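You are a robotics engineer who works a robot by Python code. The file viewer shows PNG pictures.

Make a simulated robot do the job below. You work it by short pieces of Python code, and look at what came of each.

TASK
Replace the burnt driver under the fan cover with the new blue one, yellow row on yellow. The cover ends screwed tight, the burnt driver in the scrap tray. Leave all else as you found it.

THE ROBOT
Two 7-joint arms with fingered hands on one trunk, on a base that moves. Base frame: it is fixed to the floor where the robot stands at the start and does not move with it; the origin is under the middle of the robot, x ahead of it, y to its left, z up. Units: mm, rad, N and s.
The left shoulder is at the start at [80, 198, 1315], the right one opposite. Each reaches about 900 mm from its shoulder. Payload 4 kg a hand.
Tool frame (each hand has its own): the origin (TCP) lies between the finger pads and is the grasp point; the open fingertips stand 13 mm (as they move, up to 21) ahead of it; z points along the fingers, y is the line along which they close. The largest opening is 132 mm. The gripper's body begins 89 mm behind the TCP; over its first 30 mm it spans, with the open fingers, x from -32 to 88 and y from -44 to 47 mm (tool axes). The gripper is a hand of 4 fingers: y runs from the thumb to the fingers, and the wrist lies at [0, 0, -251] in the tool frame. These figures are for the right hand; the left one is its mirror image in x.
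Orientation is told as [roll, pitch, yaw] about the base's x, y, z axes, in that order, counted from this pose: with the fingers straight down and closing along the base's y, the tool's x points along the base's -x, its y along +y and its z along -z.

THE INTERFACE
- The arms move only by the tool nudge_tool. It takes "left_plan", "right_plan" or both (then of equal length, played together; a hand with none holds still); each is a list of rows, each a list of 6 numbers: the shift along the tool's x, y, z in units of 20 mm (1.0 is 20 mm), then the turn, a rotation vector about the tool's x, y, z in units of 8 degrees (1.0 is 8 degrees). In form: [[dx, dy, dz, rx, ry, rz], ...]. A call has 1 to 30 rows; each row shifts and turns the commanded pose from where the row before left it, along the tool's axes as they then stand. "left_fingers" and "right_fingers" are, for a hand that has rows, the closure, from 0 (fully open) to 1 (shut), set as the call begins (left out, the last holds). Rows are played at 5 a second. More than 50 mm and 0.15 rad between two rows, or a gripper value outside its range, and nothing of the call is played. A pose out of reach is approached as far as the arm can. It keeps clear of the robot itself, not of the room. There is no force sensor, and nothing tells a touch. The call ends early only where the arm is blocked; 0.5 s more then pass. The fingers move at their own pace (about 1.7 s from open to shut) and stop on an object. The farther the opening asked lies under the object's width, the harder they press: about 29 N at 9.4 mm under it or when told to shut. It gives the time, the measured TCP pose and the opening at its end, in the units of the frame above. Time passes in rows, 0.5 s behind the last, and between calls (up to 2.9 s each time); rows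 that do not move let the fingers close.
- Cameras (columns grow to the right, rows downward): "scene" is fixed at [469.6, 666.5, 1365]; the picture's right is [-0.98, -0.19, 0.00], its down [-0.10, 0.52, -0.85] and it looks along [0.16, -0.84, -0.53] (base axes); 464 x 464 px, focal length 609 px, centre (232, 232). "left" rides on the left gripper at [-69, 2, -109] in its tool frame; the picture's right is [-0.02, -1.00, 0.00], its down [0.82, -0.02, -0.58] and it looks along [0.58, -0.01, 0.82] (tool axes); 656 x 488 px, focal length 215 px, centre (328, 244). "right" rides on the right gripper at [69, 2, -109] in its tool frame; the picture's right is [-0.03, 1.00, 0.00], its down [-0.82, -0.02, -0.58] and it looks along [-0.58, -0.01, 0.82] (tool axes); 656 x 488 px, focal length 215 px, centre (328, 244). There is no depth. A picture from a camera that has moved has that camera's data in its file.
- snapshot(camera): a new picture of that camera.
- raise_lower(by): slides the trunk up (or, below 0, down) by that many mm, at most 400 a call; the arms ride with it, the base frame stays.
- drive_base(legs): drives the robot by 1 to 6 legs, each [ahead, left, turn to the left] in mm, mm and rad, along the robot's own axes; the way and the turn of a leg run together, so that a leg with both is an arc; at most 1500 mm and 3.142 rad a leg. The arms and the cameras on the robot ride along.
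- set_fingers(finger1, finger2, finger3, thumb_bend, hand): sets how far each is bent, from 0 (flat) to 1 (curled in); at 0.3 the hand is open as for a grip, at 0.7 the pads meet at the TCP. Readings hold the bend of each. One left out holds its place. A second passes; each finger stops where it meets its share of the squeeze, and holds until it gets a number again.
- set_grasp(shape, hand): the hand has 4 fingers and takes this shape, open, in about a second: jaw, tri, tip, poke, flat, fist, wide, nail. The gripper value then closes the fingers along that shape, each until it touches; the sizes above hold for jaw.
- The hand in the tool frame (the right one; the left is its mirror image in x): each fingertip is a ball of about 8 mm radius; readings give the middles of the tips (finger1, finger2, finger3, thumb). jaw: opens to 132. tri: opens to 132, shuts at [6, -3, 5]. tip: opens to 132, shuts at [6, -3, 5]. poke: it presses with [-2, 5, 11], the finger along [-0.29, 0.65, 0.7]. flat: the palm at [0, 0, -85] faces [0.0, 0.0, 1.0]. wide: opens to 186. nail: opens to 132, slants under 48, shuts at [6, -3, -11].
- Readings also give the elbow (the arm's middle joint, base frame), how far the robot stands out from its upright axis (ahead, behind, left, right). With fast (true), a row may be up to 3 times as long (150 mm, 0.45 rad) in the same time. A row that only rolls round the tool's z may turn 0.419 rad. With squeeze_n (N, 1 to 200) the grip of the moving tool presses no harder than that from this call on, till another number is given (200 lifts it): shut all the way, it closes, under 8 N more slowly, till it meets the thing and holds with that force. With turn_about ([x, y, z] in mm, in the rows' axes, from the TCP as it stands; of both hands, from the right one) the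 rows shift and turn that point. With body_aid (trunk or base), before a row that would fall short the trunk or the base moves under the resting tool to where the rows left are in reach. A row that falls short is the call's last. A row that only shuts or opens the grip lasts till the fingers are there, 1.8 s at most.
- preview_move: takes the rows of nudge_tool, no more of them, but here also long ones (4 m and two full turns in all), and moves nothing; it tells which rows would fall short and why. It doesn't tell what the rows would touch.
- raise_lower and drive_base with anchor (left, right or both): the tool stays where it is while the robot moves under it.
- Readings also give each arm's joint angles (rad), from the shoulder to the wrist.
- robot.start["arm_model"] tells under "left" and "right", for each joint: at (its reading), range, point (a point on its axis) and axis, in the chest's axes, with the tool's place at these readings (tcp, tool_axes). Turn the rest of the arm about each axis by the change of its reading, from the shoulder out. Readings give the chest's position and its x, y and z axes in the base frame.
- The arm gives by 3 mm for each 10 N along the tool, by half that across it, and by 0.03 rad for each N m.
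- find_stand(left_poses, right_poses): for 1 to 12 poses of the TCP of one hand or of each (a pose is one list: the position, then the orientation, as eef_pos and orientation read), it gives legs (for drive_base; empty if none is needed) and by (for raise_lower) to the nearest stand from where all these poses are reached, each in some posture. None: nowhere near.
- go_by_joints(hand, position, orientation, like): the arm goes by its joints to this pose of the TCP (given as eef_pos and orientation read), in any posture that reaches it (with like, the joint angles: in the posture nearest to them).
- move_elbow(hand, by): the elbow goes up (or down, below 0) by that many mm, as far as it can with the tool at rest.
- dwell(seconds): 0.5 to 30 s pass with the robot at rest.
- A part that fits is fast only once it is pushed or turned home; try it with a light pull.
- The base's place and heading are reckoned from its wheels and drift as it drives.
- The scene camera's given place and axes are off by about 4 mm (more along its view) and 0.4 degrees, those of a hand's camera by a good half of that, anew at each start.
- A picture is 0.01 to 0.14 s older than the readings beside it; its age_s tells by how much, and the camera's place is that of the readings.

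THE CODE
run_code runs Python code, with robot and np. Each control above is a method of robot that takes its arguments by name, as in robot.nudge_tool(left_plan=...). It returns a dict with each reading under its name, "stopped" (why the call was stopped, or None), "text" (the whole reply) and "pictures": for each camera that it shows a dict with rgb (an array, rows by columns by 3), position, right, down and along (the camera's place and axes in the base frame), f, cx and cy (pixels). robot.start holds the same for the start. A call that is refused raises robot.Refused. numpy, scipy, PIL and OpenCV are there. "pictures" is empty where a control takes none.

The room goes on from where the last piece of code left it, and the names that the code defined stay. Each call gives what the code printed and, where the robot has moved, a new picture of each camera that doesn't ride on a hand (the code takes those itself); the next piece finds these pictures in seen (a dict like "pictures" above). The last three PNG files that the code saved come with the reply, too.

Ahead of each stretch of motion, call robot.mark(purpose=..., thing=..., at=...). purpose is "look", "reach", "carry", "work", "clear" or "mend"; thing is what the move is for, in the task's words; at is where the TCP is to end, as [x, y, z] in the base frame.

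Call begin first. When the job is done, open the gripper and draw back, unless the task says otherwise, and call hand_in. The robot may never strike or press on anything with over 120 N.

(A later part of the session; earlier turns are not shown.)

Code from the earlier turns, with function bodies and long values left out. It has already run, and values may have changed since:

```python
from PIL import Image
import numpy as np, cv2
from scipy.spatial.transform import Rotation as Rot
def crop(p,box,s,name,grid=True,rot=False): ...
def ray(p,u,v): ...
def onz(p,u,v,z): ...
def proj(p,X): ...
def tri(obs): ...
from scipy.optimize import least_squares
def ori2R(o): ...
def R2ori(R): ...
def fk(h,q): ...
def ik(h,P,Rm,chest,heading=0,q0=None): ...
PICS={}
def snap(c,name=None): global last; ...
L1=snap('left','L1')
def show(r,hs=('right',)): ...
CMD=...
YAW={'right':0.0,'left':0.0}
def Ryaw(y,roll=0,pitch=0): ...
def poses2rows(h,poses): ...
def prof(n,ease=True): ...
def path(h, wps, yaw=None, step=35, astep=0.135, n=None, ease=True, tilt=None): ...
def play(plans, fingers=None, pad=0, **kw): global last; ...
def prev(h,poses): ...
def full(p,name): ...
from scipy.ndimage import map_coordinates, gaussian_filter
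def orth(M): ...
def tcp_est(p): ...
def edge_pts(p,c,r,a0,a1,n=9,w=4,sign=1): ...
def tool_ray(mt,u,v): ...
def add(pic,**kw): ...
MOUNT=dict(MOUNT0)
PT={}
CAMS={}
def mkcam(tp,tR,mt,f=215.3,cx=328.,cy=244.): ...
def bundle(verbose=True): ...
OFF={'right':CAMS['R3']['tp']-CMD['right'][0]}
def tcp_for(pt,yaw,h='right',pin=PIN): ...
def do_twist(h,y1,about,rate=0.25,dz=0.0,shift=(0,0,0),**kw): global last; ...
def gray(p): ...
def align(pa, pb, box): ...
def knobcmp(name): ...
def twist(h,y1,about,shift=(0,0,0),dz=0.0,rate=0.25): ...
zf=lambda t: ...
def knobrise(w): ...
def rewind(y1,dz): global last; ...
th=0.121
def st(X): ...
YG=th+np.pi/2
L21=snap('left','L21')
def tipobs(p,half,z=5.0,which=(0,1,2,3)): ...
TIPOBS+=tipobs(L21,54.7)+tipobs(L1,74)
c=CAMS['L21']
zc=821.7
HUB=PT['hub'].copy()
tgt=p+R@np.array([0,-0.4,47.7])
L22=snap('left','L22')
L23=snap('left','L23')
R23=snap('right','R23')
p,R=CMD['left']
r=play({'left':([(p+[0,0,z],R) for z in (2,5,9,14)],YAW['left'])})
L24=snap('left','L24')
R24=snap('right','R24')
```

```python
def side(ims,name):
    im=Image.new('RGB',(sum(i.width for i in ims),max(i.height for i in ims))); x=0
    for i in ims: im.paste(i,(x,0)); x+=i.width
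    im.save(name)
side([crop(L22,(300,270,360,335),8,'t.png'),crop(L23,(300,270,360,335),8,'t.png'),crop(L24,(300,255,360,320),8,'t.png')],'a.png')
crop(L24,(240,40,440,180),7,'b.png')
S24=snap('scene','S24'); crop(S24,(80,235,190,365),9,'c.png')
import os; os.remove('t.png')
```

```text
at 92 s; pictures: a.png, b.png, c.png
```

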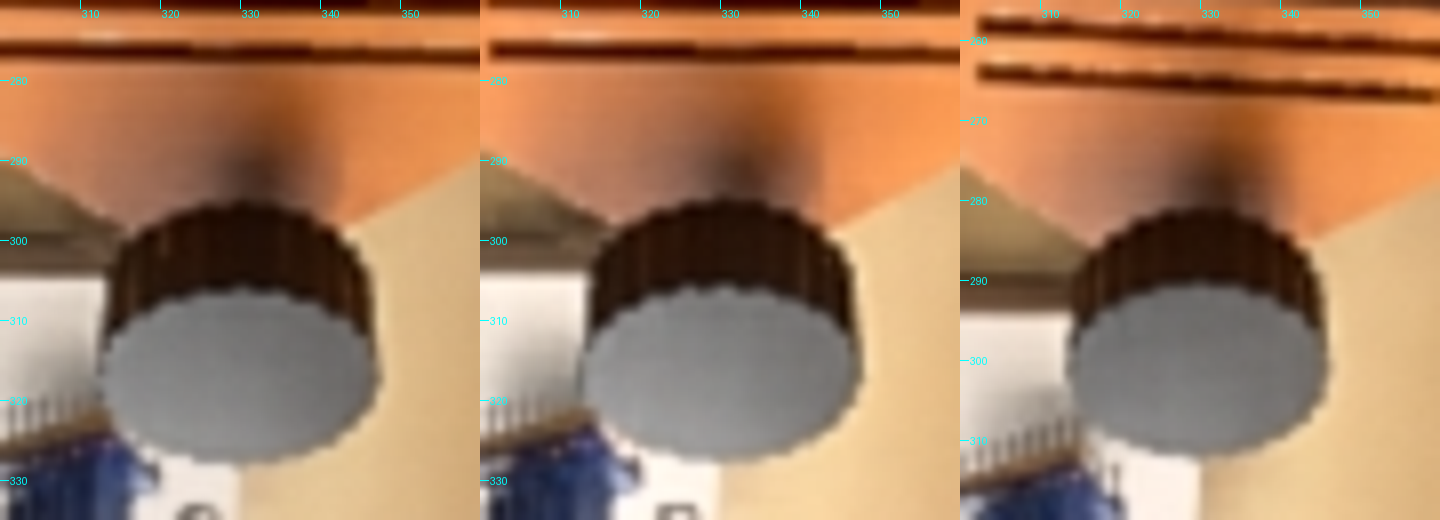

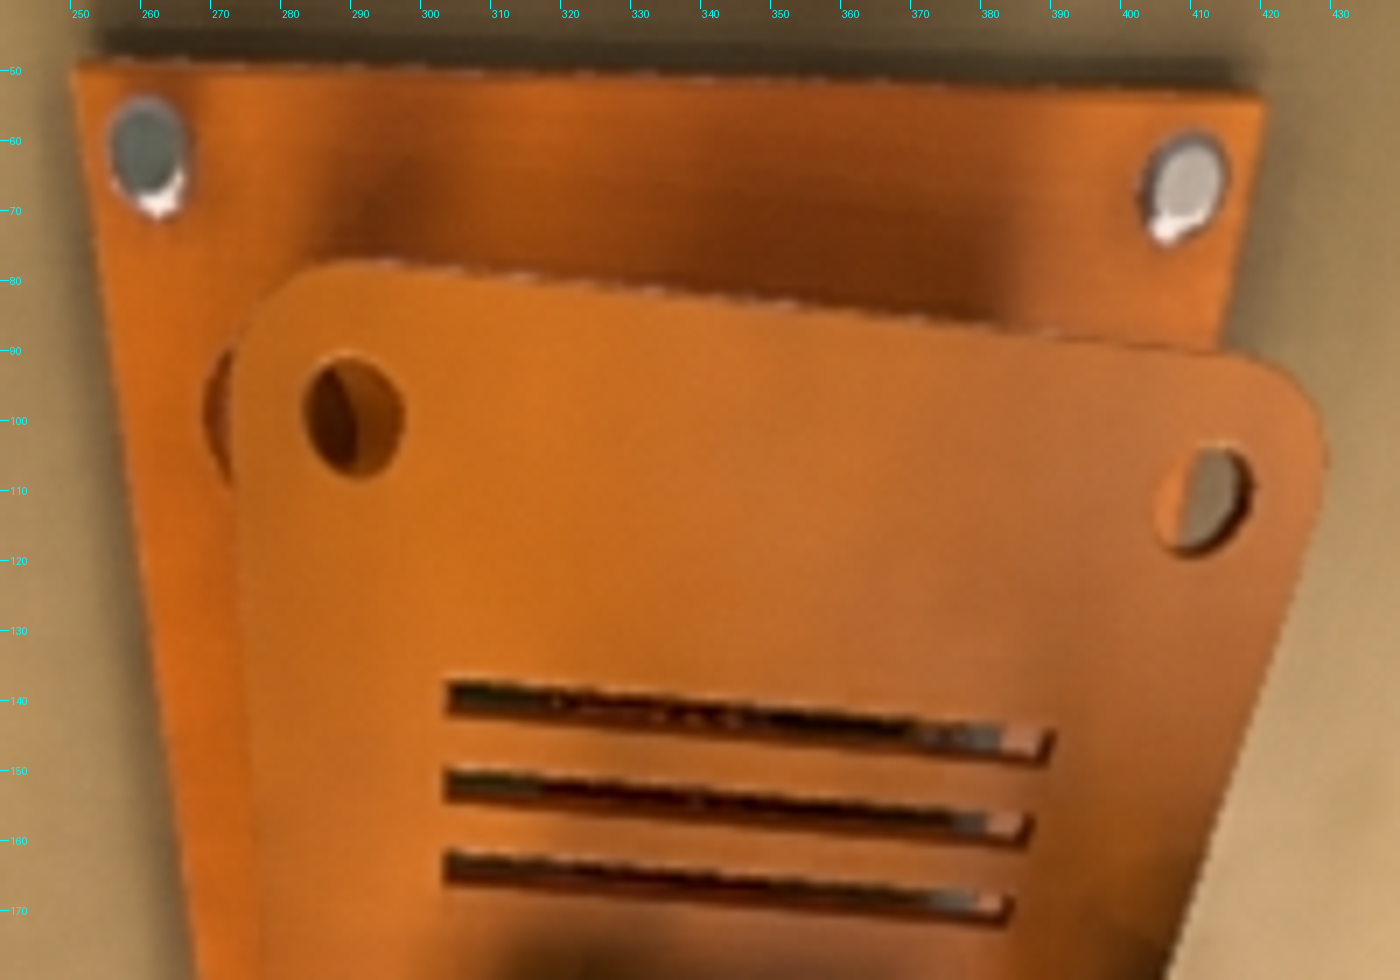

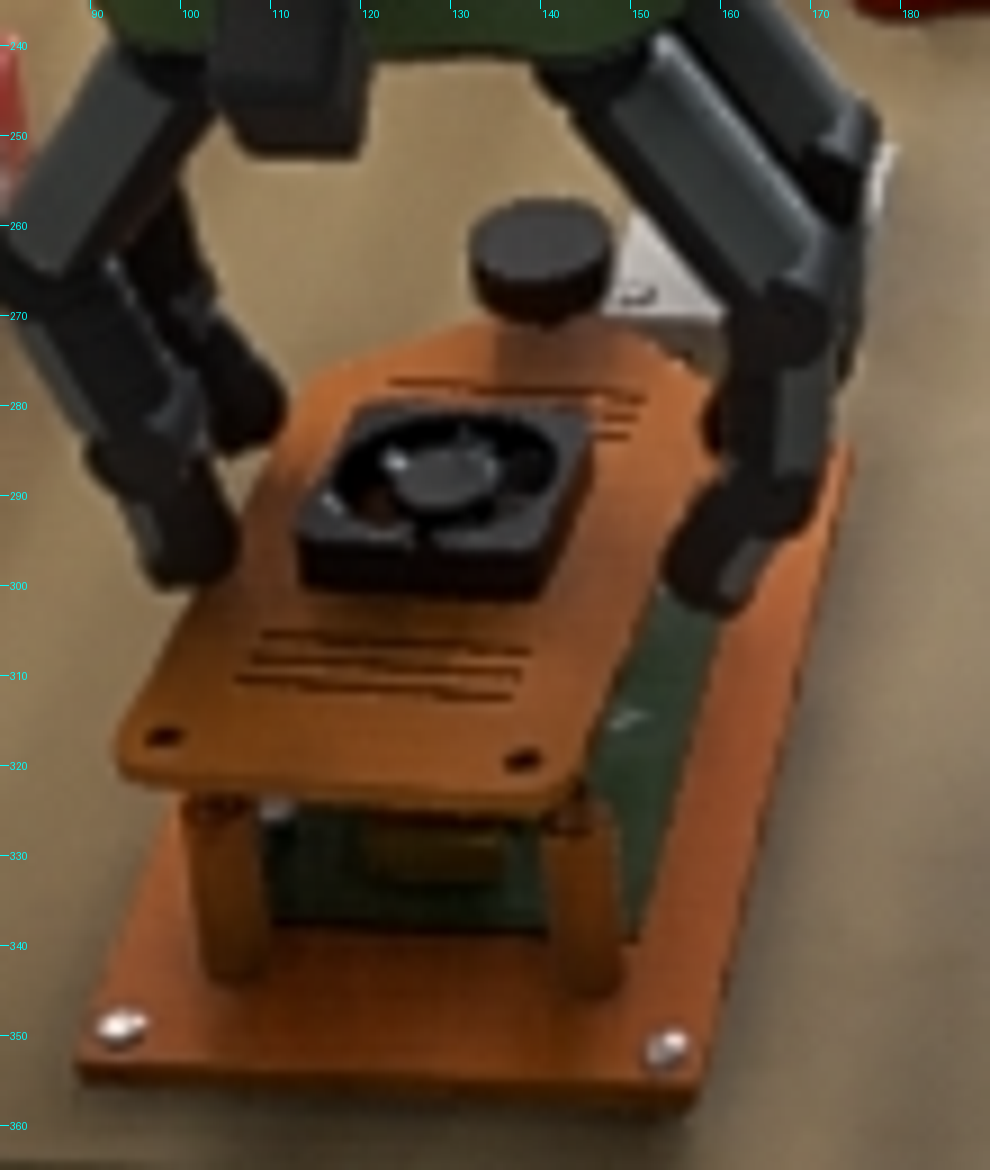

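```python
def locate(name,obs,prior=True,pts=None):
    # camera pose of a picture from known points, with the readings as a prior
    P=PICS[name]; b=tcp_est(P); pts=pts or PT
    def cam(x): return mkcam(b[0]+x[:3],Rot.from_rotvec(x[3:]/1000).as_matrix()@b[1],MOUNT[P['cam']])
    def f(x):
        c=cam(x); return np.r_[np.concatenate([(proj(c,pts[k])-uv)/0.35 for k,uv in obs.items()]),x/np.array([1.]*3+[2.]*3)]
    s=least_squares(f,np.zeros(6)); c=cam(s.x); CAMS[name]=c
    print(name,'tp',c['tp'],'ori',R2ori(c['tR']),'d',s.x,'res',np.round(s.fun[:-6]*0.35,1)); return c
c24=locate('L24',dict(bNL=(261.2,62.2),bFL=(408.8,66.5),sNL=(294,298.7)))
c22=locate('L22',dict(bNL=(255,60.2),bFL=(417,65),sNL=(292.6,308.3)))
for nm,c,uv in [('L24',c24,(329.8,301.3)),('L22',c22,(330,317)),('L21',CAMS['L21'],(330,271.5))]:
    o,d=ray(c,*uv); k=PT['knob']; t=((k-o)[:2]@d[:2])/(d[:2]@d[:2]); print(nm,o+t*d,k)
COV={'hN':(-28.2,60.1,0),'hF':(28.2,60.1,0),'t1n':(-21.9,44.1,0),'t1f':(21.9,44.1,0),'t3n':(-21.9,32.1,0),'t3f':(21.9,32.1,0),'s1n':(-21.9,-42,0),'s1f':(21.9,-42,0),'s3n':(-21.9,-30,0),'s3f':(21.9,-30,0),'hub':(0,0,10.3)}
Rst=Rot.from_euler('z',th).as_matrix(); C0=np.array([HUB[0],HUB[1],zc])
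def coverfit(views,x0=None):
    def pose(x): return C0+Rst@x[:3],Rst@Rot.from_rotvec(x[3:]).as_matrix()
    def f(x):
        t,R=pose(x); return np.concatenate([proj(c,t+R@np.array(COV[k]))-uv for c,o in views for k,uv in o.items()])
    s=least_squares(f,np.zeros(6) if x0 is None else x0); print('cover',s.x,'res',np.round(s.fun,1)); return pose(s.x)
cR=CAMS['R21']
CT,CR=coverfit([(c24,dict(hN=(290.3,99.5),hF=(411.8,111),t1n=(303.5,139.8),t1f=(390,146.7),t3n=(303.3,164),t3f=(384,170),s1n=(302.3,264),s1f=(359,267),hub=(339.8,226.2))),
   (CAMS['S0'],dict(hN=(138.2,319.4),hF=(98.3,316.8),hub=(129.4,287.3)))])
print(st(CT+CR@np.array([0,-64.2,0])))
```

```text
L24 tp [747.231  -8.412 839.445] ori [-0.002  0.002  1.69 ] d [ 0.862  0.336 -0.137  0.777 -0.336 -0.029] res [-0.1  0.1  0.1 -0.  -0.  -0.2]
L22 tp [747.173  -8.006 826.243] ori [0.    0.004 1.69 ] d [ 0.687  0.021  0.623 -0.369 -0.166  0.495] res [ 0.   0.1  0.  -0.1 -0.   0.1]
L24 [754.757 -69.527 839.197] [754.784 -69.523 836.085]
L22 [754.799 -69.52  839.57 ] [754.784 -69.523 836.085]
L21 [754.91  -69.503 838.621] [754.784 -69.523 836.085]
cover [ 3.451 -0.89   3.766  0.058  0.034 -0.062] res [-0.   0.   0.1  0.4  0.4 -0.4 -0.2 -0.2  0.2 -0.2  0.  -0.2 -0.2  0.3
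  0.9 -0.5 -1.   0.8  0.1 -0.3  0.1  0.2 -0.   0.3]
[ -0.585 -64.858 821.805]
at 92 s; pictures: none, as the robot has not moved
```

```python
OFF['left']=np.array([-0.6,-0.3,1.3]); KN=PT['knob'].copy()
PINL=np.array([-18.,2.4,5.3])
tgt=tcp_for([KN[0],KN[1],835.0],YG,'left',PINL); print(tgt)
p,R=CMD['left']
robot.mark(purpose='mend',thing='thumb screw of the fan cover',at=[float(x) for x in tgt])
pl=path('left',[p+[1,-12,5],(p+tgt)/2+[1,-15,6],tgt],step=18)
prev('left',pl[0])
r=play({'left':pl})
last=robot.set_fingers(finger1=0.57,thumb_bend=0.597,finger2=1.0,finger3=1.0,hand='left'); show(last,('left',))
L25=snap('left','L25'); full(L25,'left.png'); crop(L25,(260,130,410,270),8,'a.png')
```

```text
[759.939 -86.801 839.   ]
every row is in reach
left fingertips at the last pose, as now bent (base frame): [[716.0, -74.0, 835.0], [720.0, -110.0, 835.0], [802.0, -100.0, 834.0], [798.0, -64.0, 835.0]]
left rows 6 cmd [759.939 -86.801 839.   ] yaw 1.692 err [-0.839 -0.299 -0.6  ] [-0.001 -0.002 -0.002] width 66.0
stopped None clock 95.3
  left eef_pos [758.2, -87.1, 839.8]
  left orientation [-0.002, 0.003, 1.69]
  left grip_width 42.4
  left shape fingers
  left bend [0.56, 0.73, 0.73, 0.59]
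  left fingertips [[-18.1, 30.8, 5.8], [18.5, 5.8, -1.8], [17.5, -6.0, -1.8], [-18.6, -25.7, 5.4]]
  left joint angles [-0.667, 0.34, 0.276, 1.21, 2.302, 2.299, -0.052]
  chest [295.7, 18.3, 1322.4]
at 95 s; pictures: scene, left.png, a.png
```

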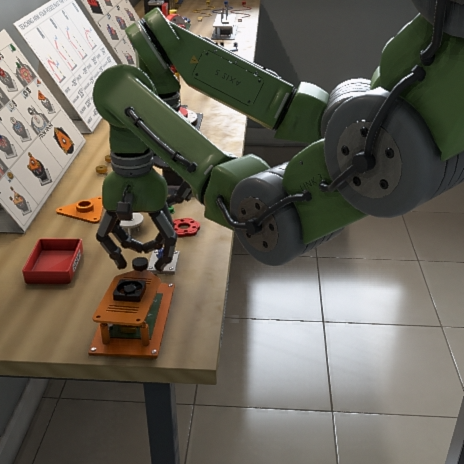

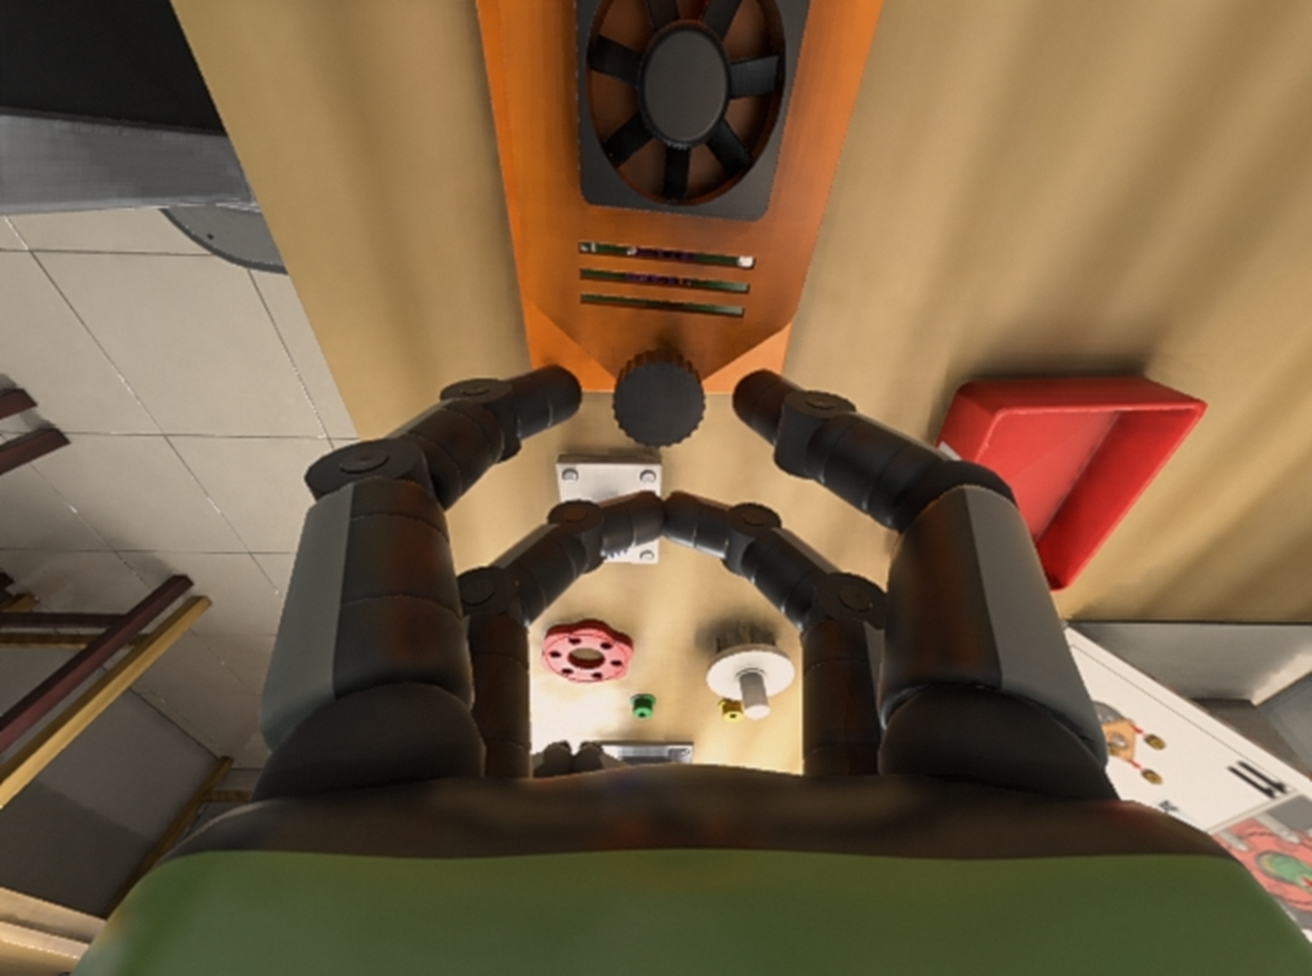

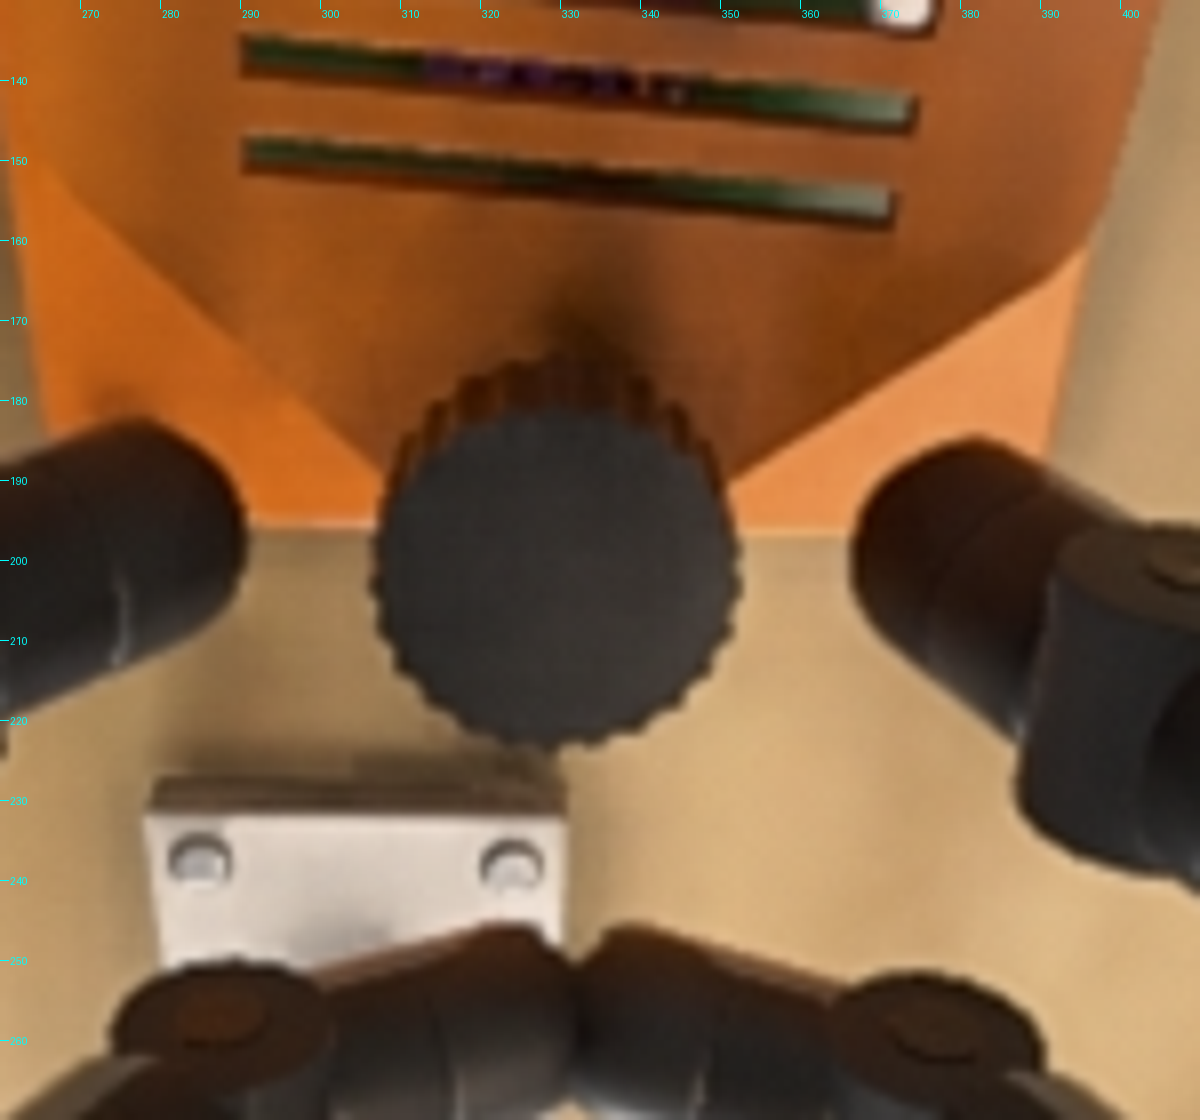

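```python
print(last['right_eef_pos'],last['right_orientation'])
c25=locate('L25',dict(sNL=(285,238),sFL=(324,238.6),sFR=(323.5,278)))
print('knob in tool',c25['tR'].T@(onz(c25,329.3,202.3,839.1)-c25['tp']),onz(c25,329.3,202.3,839.1))
robot.mark(purpose='work',thing='thumb screw of the fan cover',at=[float(x) for x in CMD['left'][0]+[0,0,4]])
last=robot.set_fingers(finger1=0.66,thumb_bend=0.657,hand='left'); show(last,('left',)); print(last['chest axes'])
L26=snap('left','L26'); crop(L26,(260,130,410,270),8,'a.png')
aboutL=[-18.0,2.3,0]
poses,_=twist('left',3.2,aboutL,rate=0.14,dz=lambda t:4.0*min(1,t*2))
plR=path('right',[[745,-225,890]],n=6)
r=play({'left':(poses,3.2),'right':plR}); show(r,('left',)); print(r['chest axes'])
L27=snap('left','L27'); crop(L27,(260,130,410,270),8,'b.png')
R27=snap('right','R27'); crop(R27,(260,250,400,380),8,'c.png')
```

```text
[744.9, -191.3, 886.6] [0.001, -0.001, 1.693]
L25 tp [758.982 -87.012 839.433] ori [-0.002  0.002  1.69 ] d [ 0.727 -0.527 -0.239  0.014 -0.185  0.182] res [ 0.3  0.  -0.2  0.1  0.  -0.1]
knob in tool [-18.34    2.371   0.29 ] [754.453 -69.083 839.1  ]
stopped None clock 96.6
  left eef_pos [758.1, -86.6, 838.7]
  left orientation [0.0, 0.001, 1.69]
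  left grip_width 21.7
  left shape fingers
  left bend [0.62, 0.73, 0.73, 0.65]
  left fingertips [[-18.2, 19.1, 6.8], [18.5, 5.8, -1.8], [17.5, -6.0, -1.8], [-18.0, -17.0, 4.6]]
  left joint angles [-0.668, 0.34, 0.276, 1.21, 2.302, 2.3, -0.052]
  chest [295.4, 18.3, 1322.4]
[[1.0, -0.0012, -0.0018], [0.0012, 1.0, 0.0009], [0.0018, -0.0009, 1.0]]
left rows 12 cmd [773.318 -65.864 843.   ] yaw 3.2 err [-1.918  1.264  1.4  ] [ 0.002  0.    -0.001] width 20.9
right rows 12 cmd [ 745. -225.  890.] yaw 1.692 err [-1.9  0.1  1.1] [0.001 0.001 0.001] width 46.0
stopped None clock 99.3
  left eef_pos [771.4, -64.6, 844.4]
  left orientation [-0.002, 0.0, -3.084]
  left grip_width 20.9
  left shape fingers
  left bend [0.62, 0.73, 0.73, 0.65]
  left fingertips [[-18.2, 19.1, 6.8], [18.5, 5.8, -1.8], [17.5, -6.0, -1.8], [-17.6, -15.9, 4.9]]
  left joint angles [-0.618, 0.387, 0.176, 1.295, 2.253, 2.367, 1.36]
  chest [295.8, 18.3, 1322.4]
[[1.0, -0.0011, -0.0021], [0.0011, 1.0, 0.0009], [0.0021, -0.0009, 1.0]]
at 99 s; pictures: scene, a.png, b.png, c.png
```

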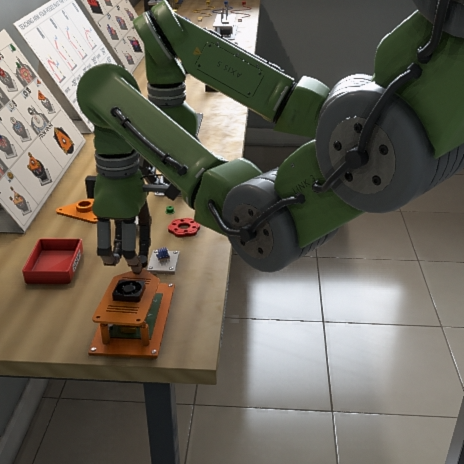

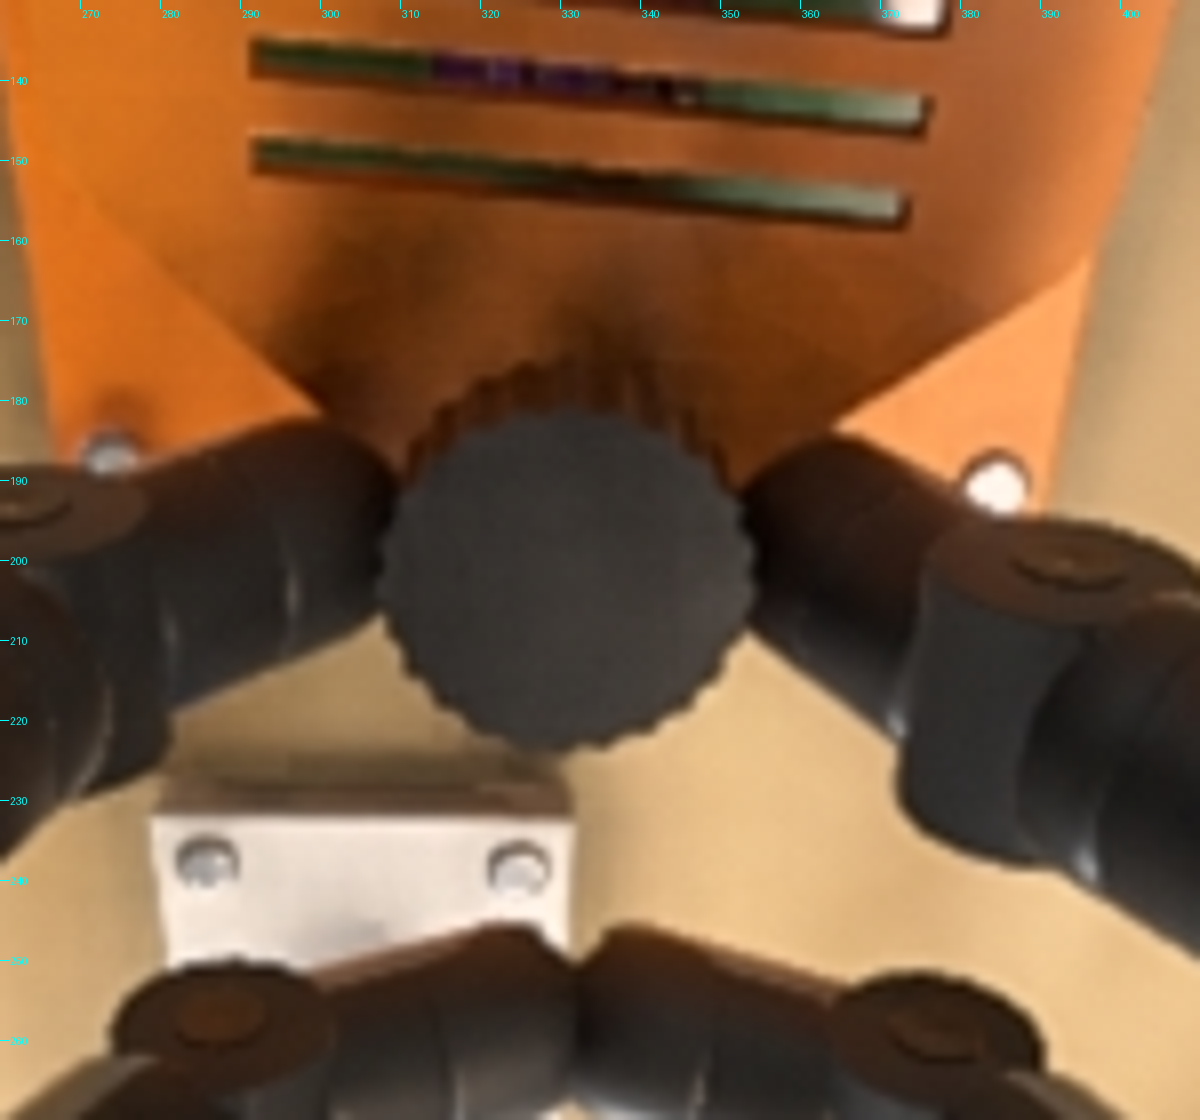

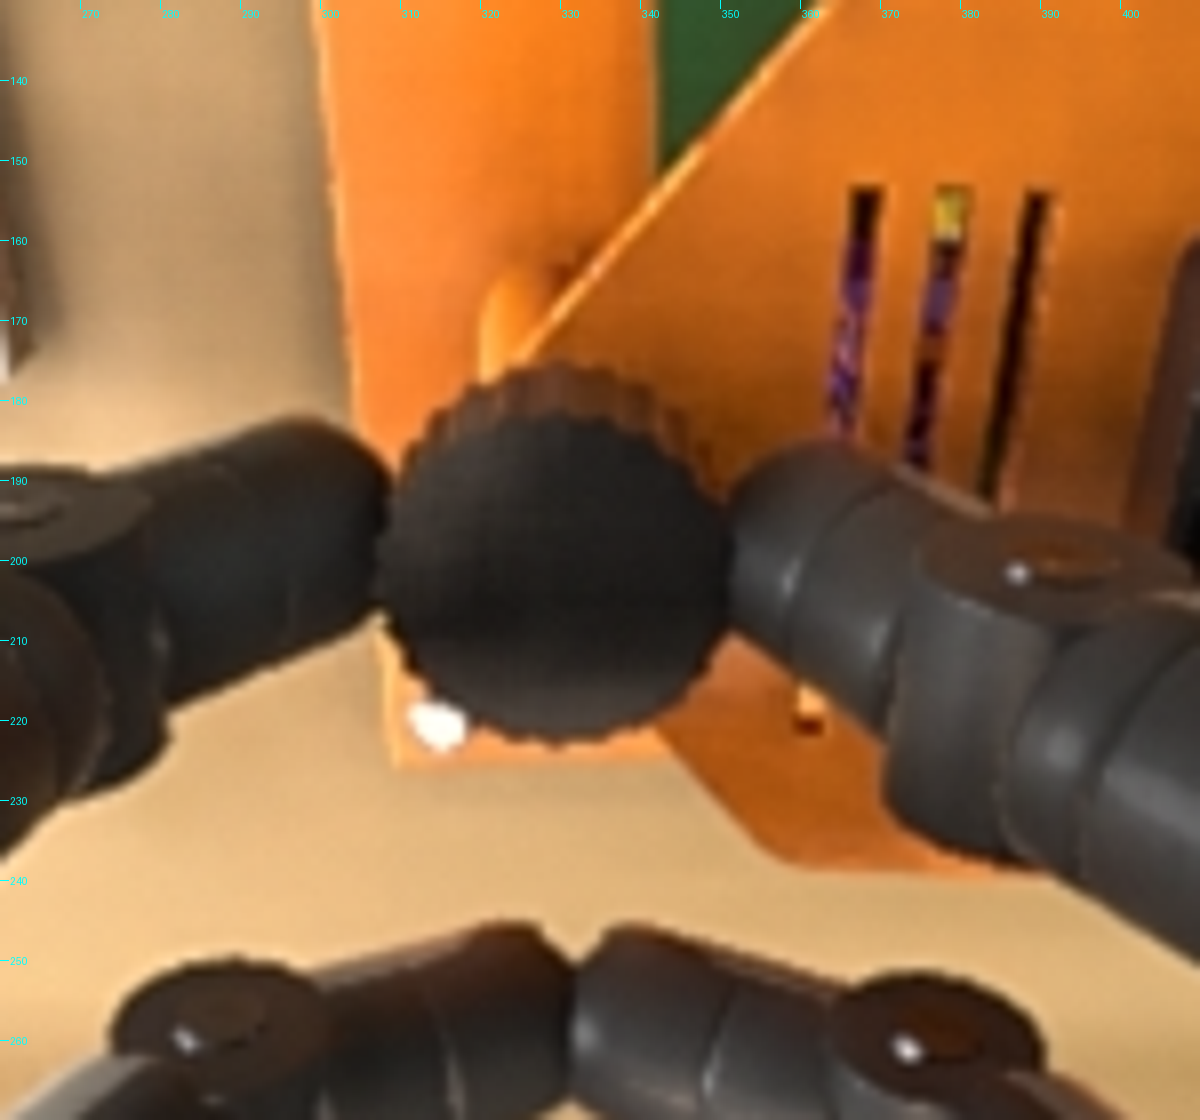

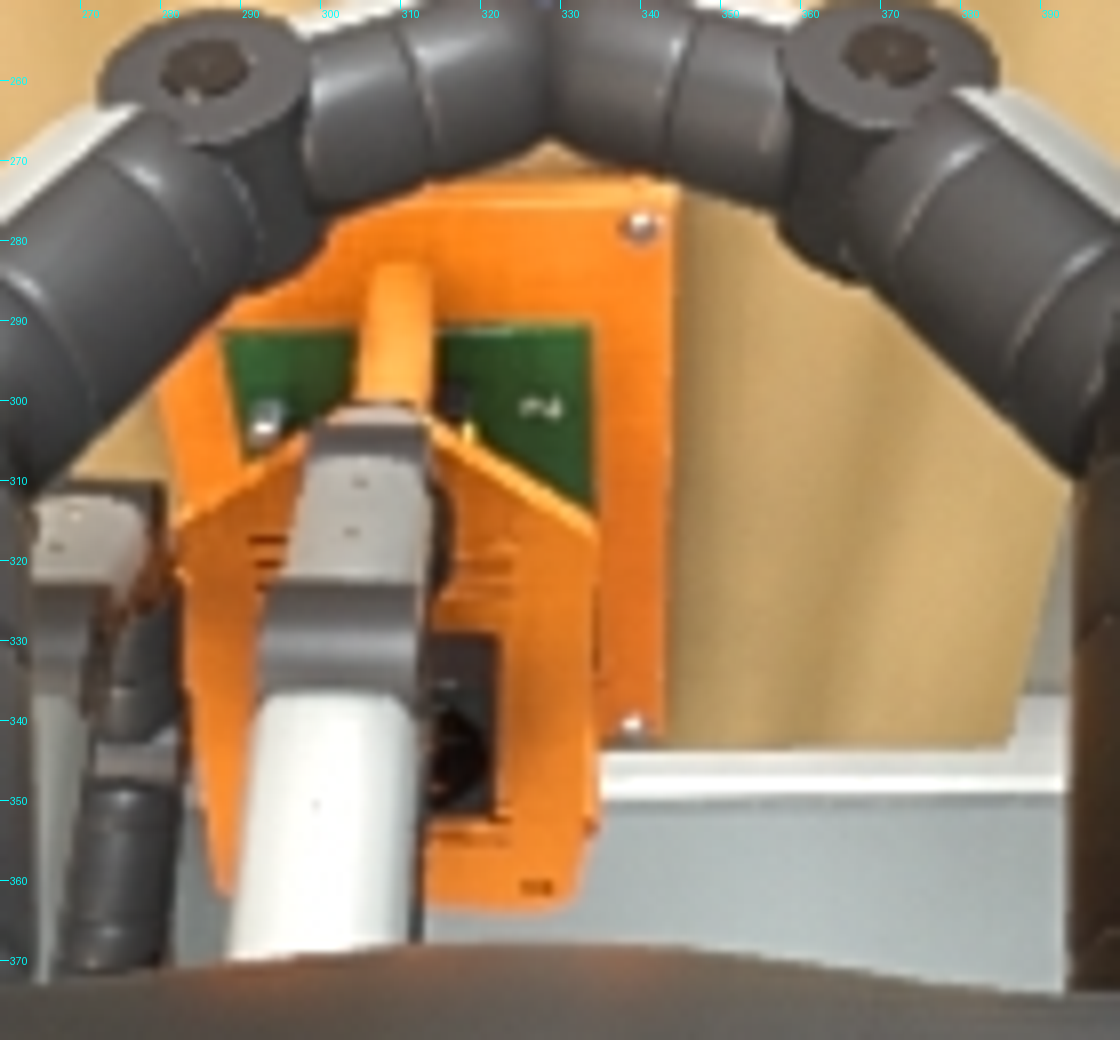

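```python
def knobfit(p,c0,r0,angs,R=None,verbose=True):
    # far (lower) silhouette is the top face's rim, near (upper) silhouette is the bottom rim, 10 mm deeper
    cam=mkcam(np.zeros(3),np.eye(3),MOUNT[p['cam']]); g=gaussian_filter(p['rgb'].astype(float)[:,:,0],0.5)
    def pts(a0,a1,c,r):
        out=[]
        for a in np.deg2rad(np.arange(a0,a1+1,3)):
            rr=np.arange(r-4,r+4,0.1); xs=c[0]+rr*np.cos(a); ys=c[1]+rr*np.sin(a)
            v=map_coordinates(g,[ys-0.5,xs-0.5],order=3); i=np.argmax(np.gradient(v)); out.append((xs[i],ys[i]))
        return np.array(out)
    lo=pts(*angs[0],c0,r0); up=pts(*angs[1],(c0[0],c0[1]-7),r0-1)
    def f(x):
        Rr=R if R else x[3]
        a=[np.linalg.norm(onz(cam,u,v,x[2])[:2]-x[:2])-Rr for u,v in lo]
        b=[np.linalg.norm(onz(cam,u,v,x[2]+10)[:2]-x[:2])-Rr for u,v in up]
        return np.r_[a,b,(x[3]-12)*1e-3]
    s=least_squares(f,[18 if p['cam']=='right' else -18,2,1,12],loss='soft_l1',f_scale=0.3)
    if verbose: print('knob top in tool',s.x[:3],'rms',np.std(s.fun))
    return s.x[:3]
for nm,c,r_ in [('L25',(329.3,202.3),22.3),('L26',(330.5,202.5),22.3),('L27',(329.5,202.3),21.5)]:
    knobfit(PICS[nm],c,r_,((25,155),(225,315)),R=12.05)
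S27=snap('scene','S27'); crop(S27,(110,240,170,300),14,'a.png')
```

```text
knob top in tool [-18.924   2.276  -2.365] rms 0.5432433901990421
knob top in tool [-18.779   1.635  -2.518] rms 0.8476209549529583
knob top in tool [-17.146   2.027   1.187] rms 0.4588864463681398
at 99 s; pictures: a.png
```

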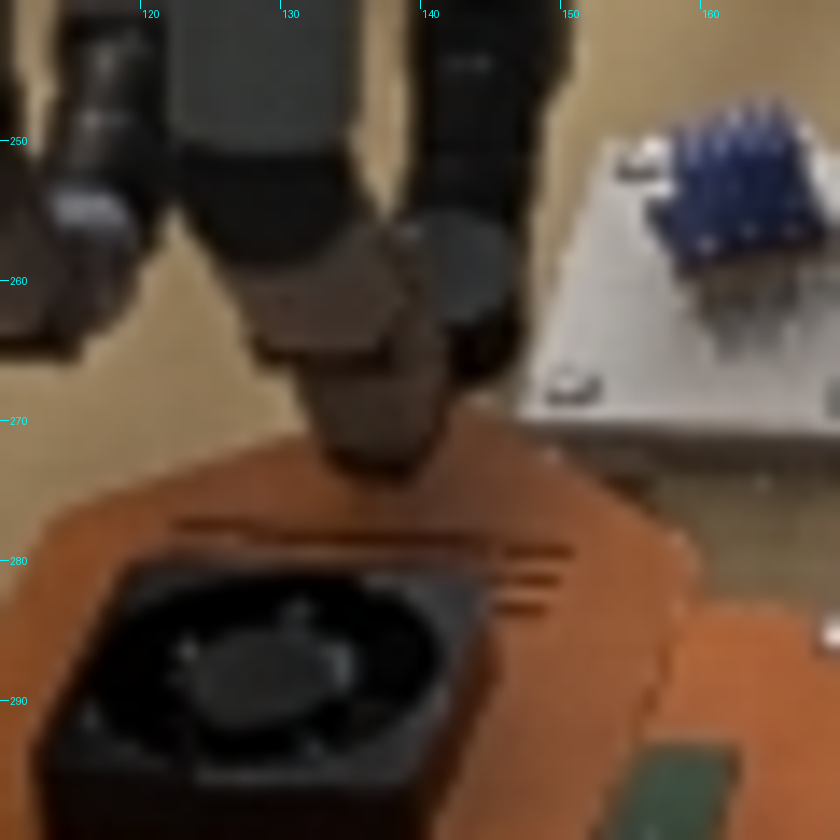

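```python
SCREWPOSE=[CMD['left'][0].copy(),CMD['left'][1].copy(),YAW['left']]
p,R=CMD['left']
robot.mark(purpose='carry',thing='thumb screw of the fan cover',at=[700,200,900])
r=play({'left':([(p+[0,0,z],R) for z in (3,7,12,19,27)],YAW['left'])}); show(r,('left',))
L28=snap('left','L28'); crop(L28,(260,130,410,270),8,'b.png')
S28=snap('scene','S28'); crop(S28,(90,220,180,330),9,'a.png')
R28=snap('right','R28'); crop(R28,(260,250,400,380),8,'c.png')
```

```text
left rows 5 cmd [773.318 -65.864 870.   ] yaw 3.2 err [-0.018  0.564 -1.   ] [ 0.004  0.001 -0.005] width 20.9
stopped None clock 100.8
  left eef_pos [773.3, -65.3, 869.0]
  left orientation [-0.004, -0.001, -3.088]
  left grip_width 20.9
  left shape fingers
  left bend [0.62, 0.73, 0.73, 0.65]
  left fingertips [[-18.2, 19.1, 6.8], [18.5, 5.8, -1.8], [17.5, -6.0, -1.8], [-17.6, -15.9, 4.9]]
  left joint angles [-0.616, 0.374, 0.244, 1.307, 2.161, 2.492, 1.262]
  chest [295.8, 18.3, 1322.4]
at 101 s; pictures: scene, b.png, a.png, c.png
```

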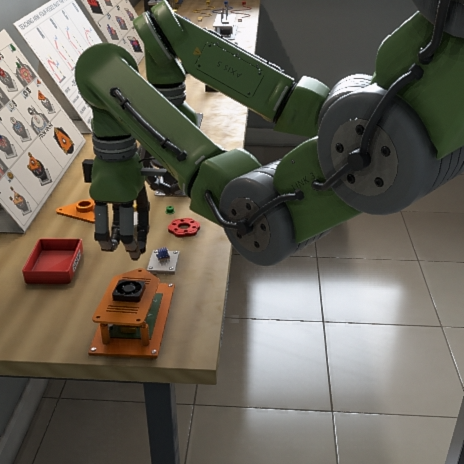

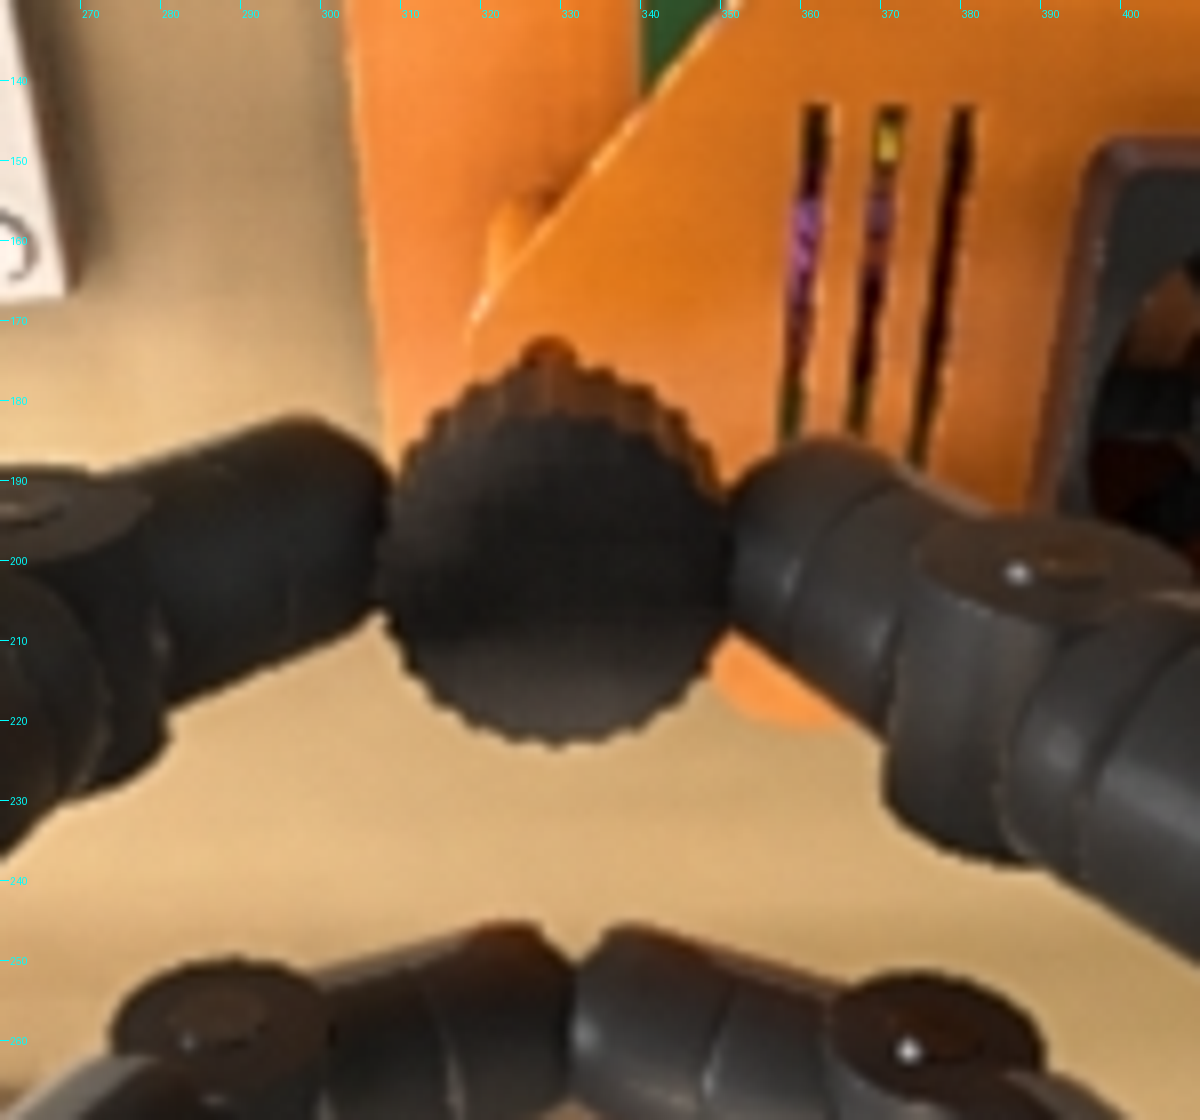

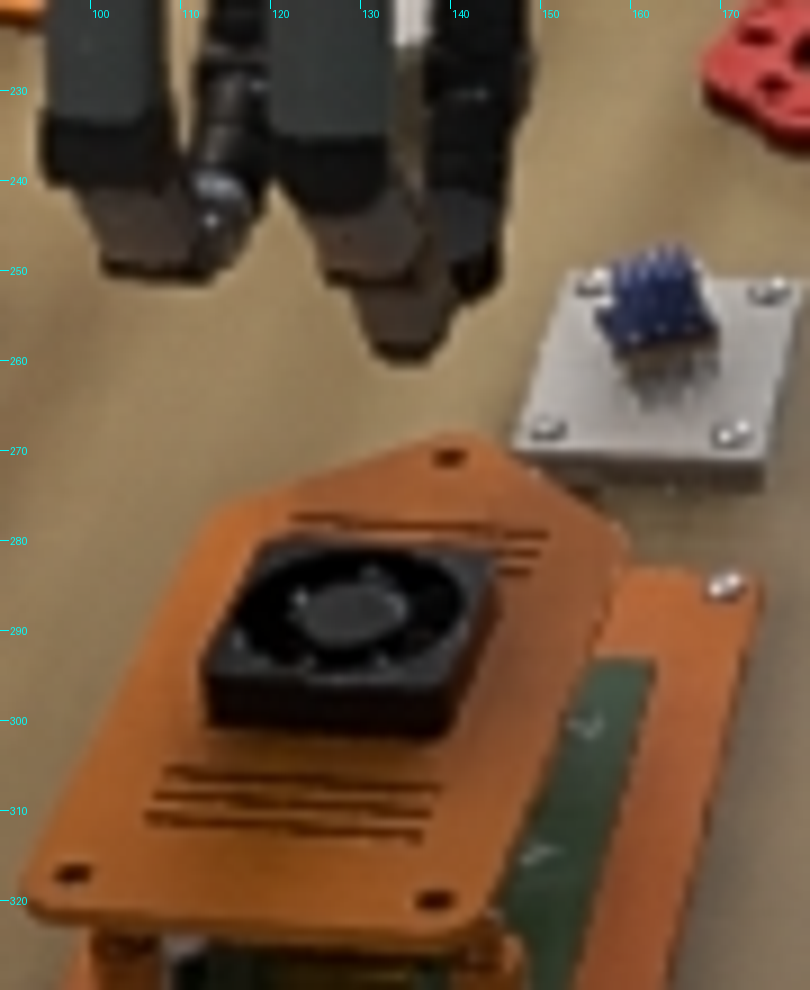

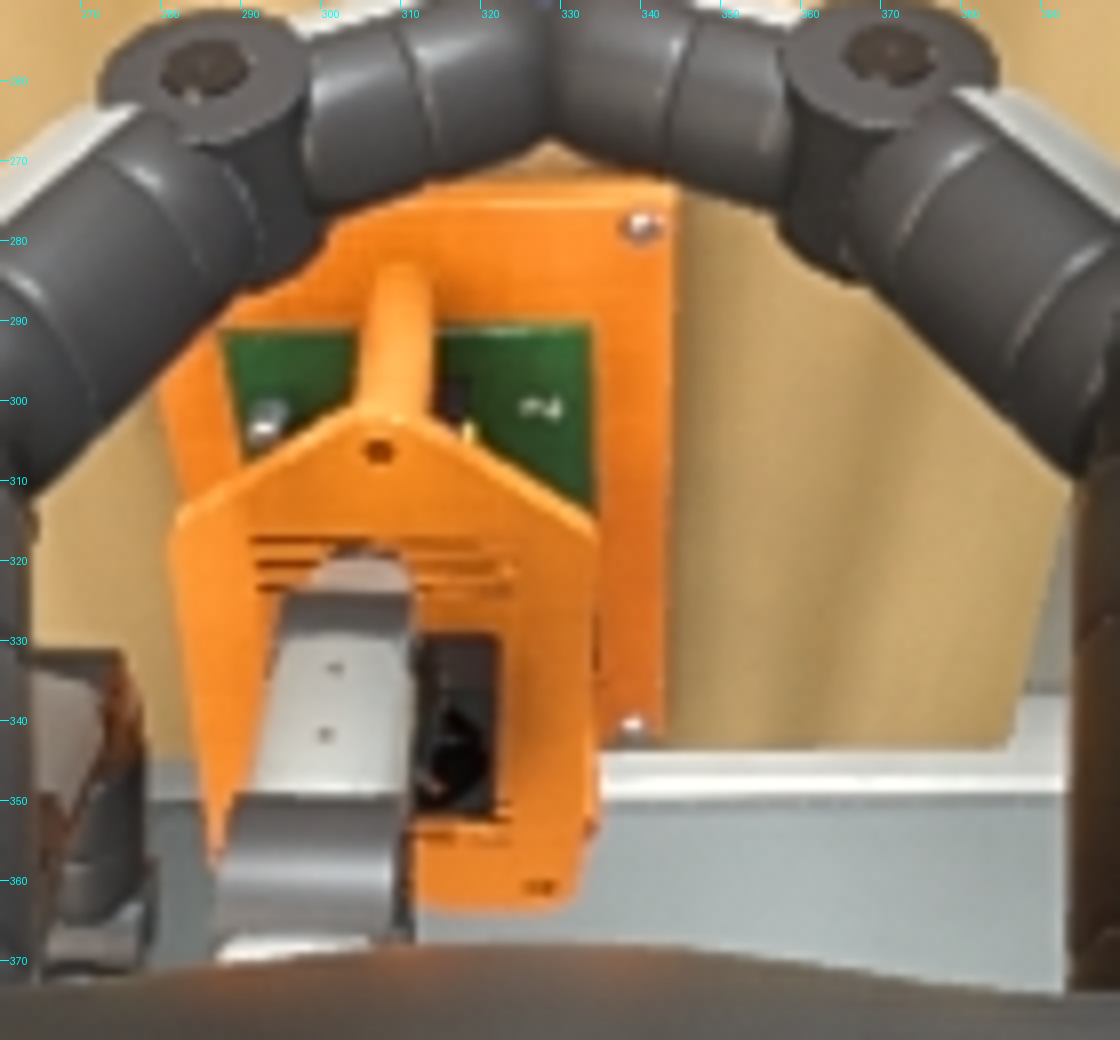

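```python
YN=th-np.pi/2
def split(Rt,y): return Rot.from_matrix(Ryaw(y).T@Rt).as_rotvec()
Rt=CR@Rst.T@Ryaw(YN); yt=YN-0.062
above=CT+CR@np.array([0,0,50.])-OFF['right']
plR=path('right',[[748,-130,900],above],yaw=yt,tilt=split(Rt,yt),astep=0.148)
p,R=CMD['left']
plL=path('left',[p+[8,40,22],[825,200,905]],step=30)
print(len(plR[0]),len(plL[0]),above,split(Rt,yt))
n=len(plR[0]); print(robot.preview_move(right_plan=poses2rows('right',plR[0]),left_plan=poses2rows('left',plL[0])+[[0.]*6]*(n-len(plL[0])))['text'])
robot.mark(purpose='reach',thing='fan cover',at=[float(x) for x in above])
r=play({'right':plR,'left':plL},fingers={'right':0.56}); show(r,('right','left'))
R29=snap('right','R29'); full(R29,'right.png')
L29=snap('left','L29'); full(L29,'left.png')
```

```text
23 11 [753.727  -8.104 874.752] [ 0.036  0.057 -0.   ]
every row is in reach
left fingertips at the last pose, as now bent (base frame): [[807.0, 179.0, 898.0], [842.0, 196.0, 907.0], [842.0, 207.0, 907.0], [805.0, 215.0, 900.0]]
right fingertips at the last pose, as now bent (base frame): [[782.0, 12.0, 871.0], [759.0, -26.0, 877.0], [749.0, -27.0, 878.0], [721.0, 8.0, 874.0]]
right rows 23 cmd [753.727  -8.104 874.752] yaw -1.512 err [-1.827 -1.296  2.048] [-0.002  0.003  0.001] width 57.7
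left rows 23 cmd [825. 200. 905.] yaw 3.2 err [ 1.8 -0.2  0.6] [-0.001  0.004  0.004] width 20.9
stopped None clock 106.6
  right eef_pos [751.9, -9.4, 876.8]
  right orientation [-0.039, 0.055, -1.512]
  right grip_width 57.7
  right shape tri
  right bend [0.53, 0.53, 0.53, 0.52]
  right fingertips [[17.9, 36.5, 6.5], [-17.8, 37.3, 5.5], [-18.1, -36.8, 5.1], [17.6, -36.8, 4.6]]
  right joint angles [-0.382, 0.22, 0.119, 1.682, 2.005, 2.766, 2.286]
  left eef_pos [826.8, 199.8, 905.6]
  left orientation [0.001, -0.004, -3.079]
  left grip_width 20.9
  left shape fingers
  left bend [0.62, 0.73, 0.73, 0.65]
  left fingertips [[-18.2, 19.1, 6.8], [18.5, 5.8, -1.8], [17.5, -6.0, -1.8], [-17.6, -15.9, 4.9]]
  left joint angles [-0.037, 0.173, 0.475, 1.363, 1.998, 2.695, 0.525]
  chest [296.3, 19.8, 1338.3]
at 107 s; pictures: scene, right.png, left.png
```

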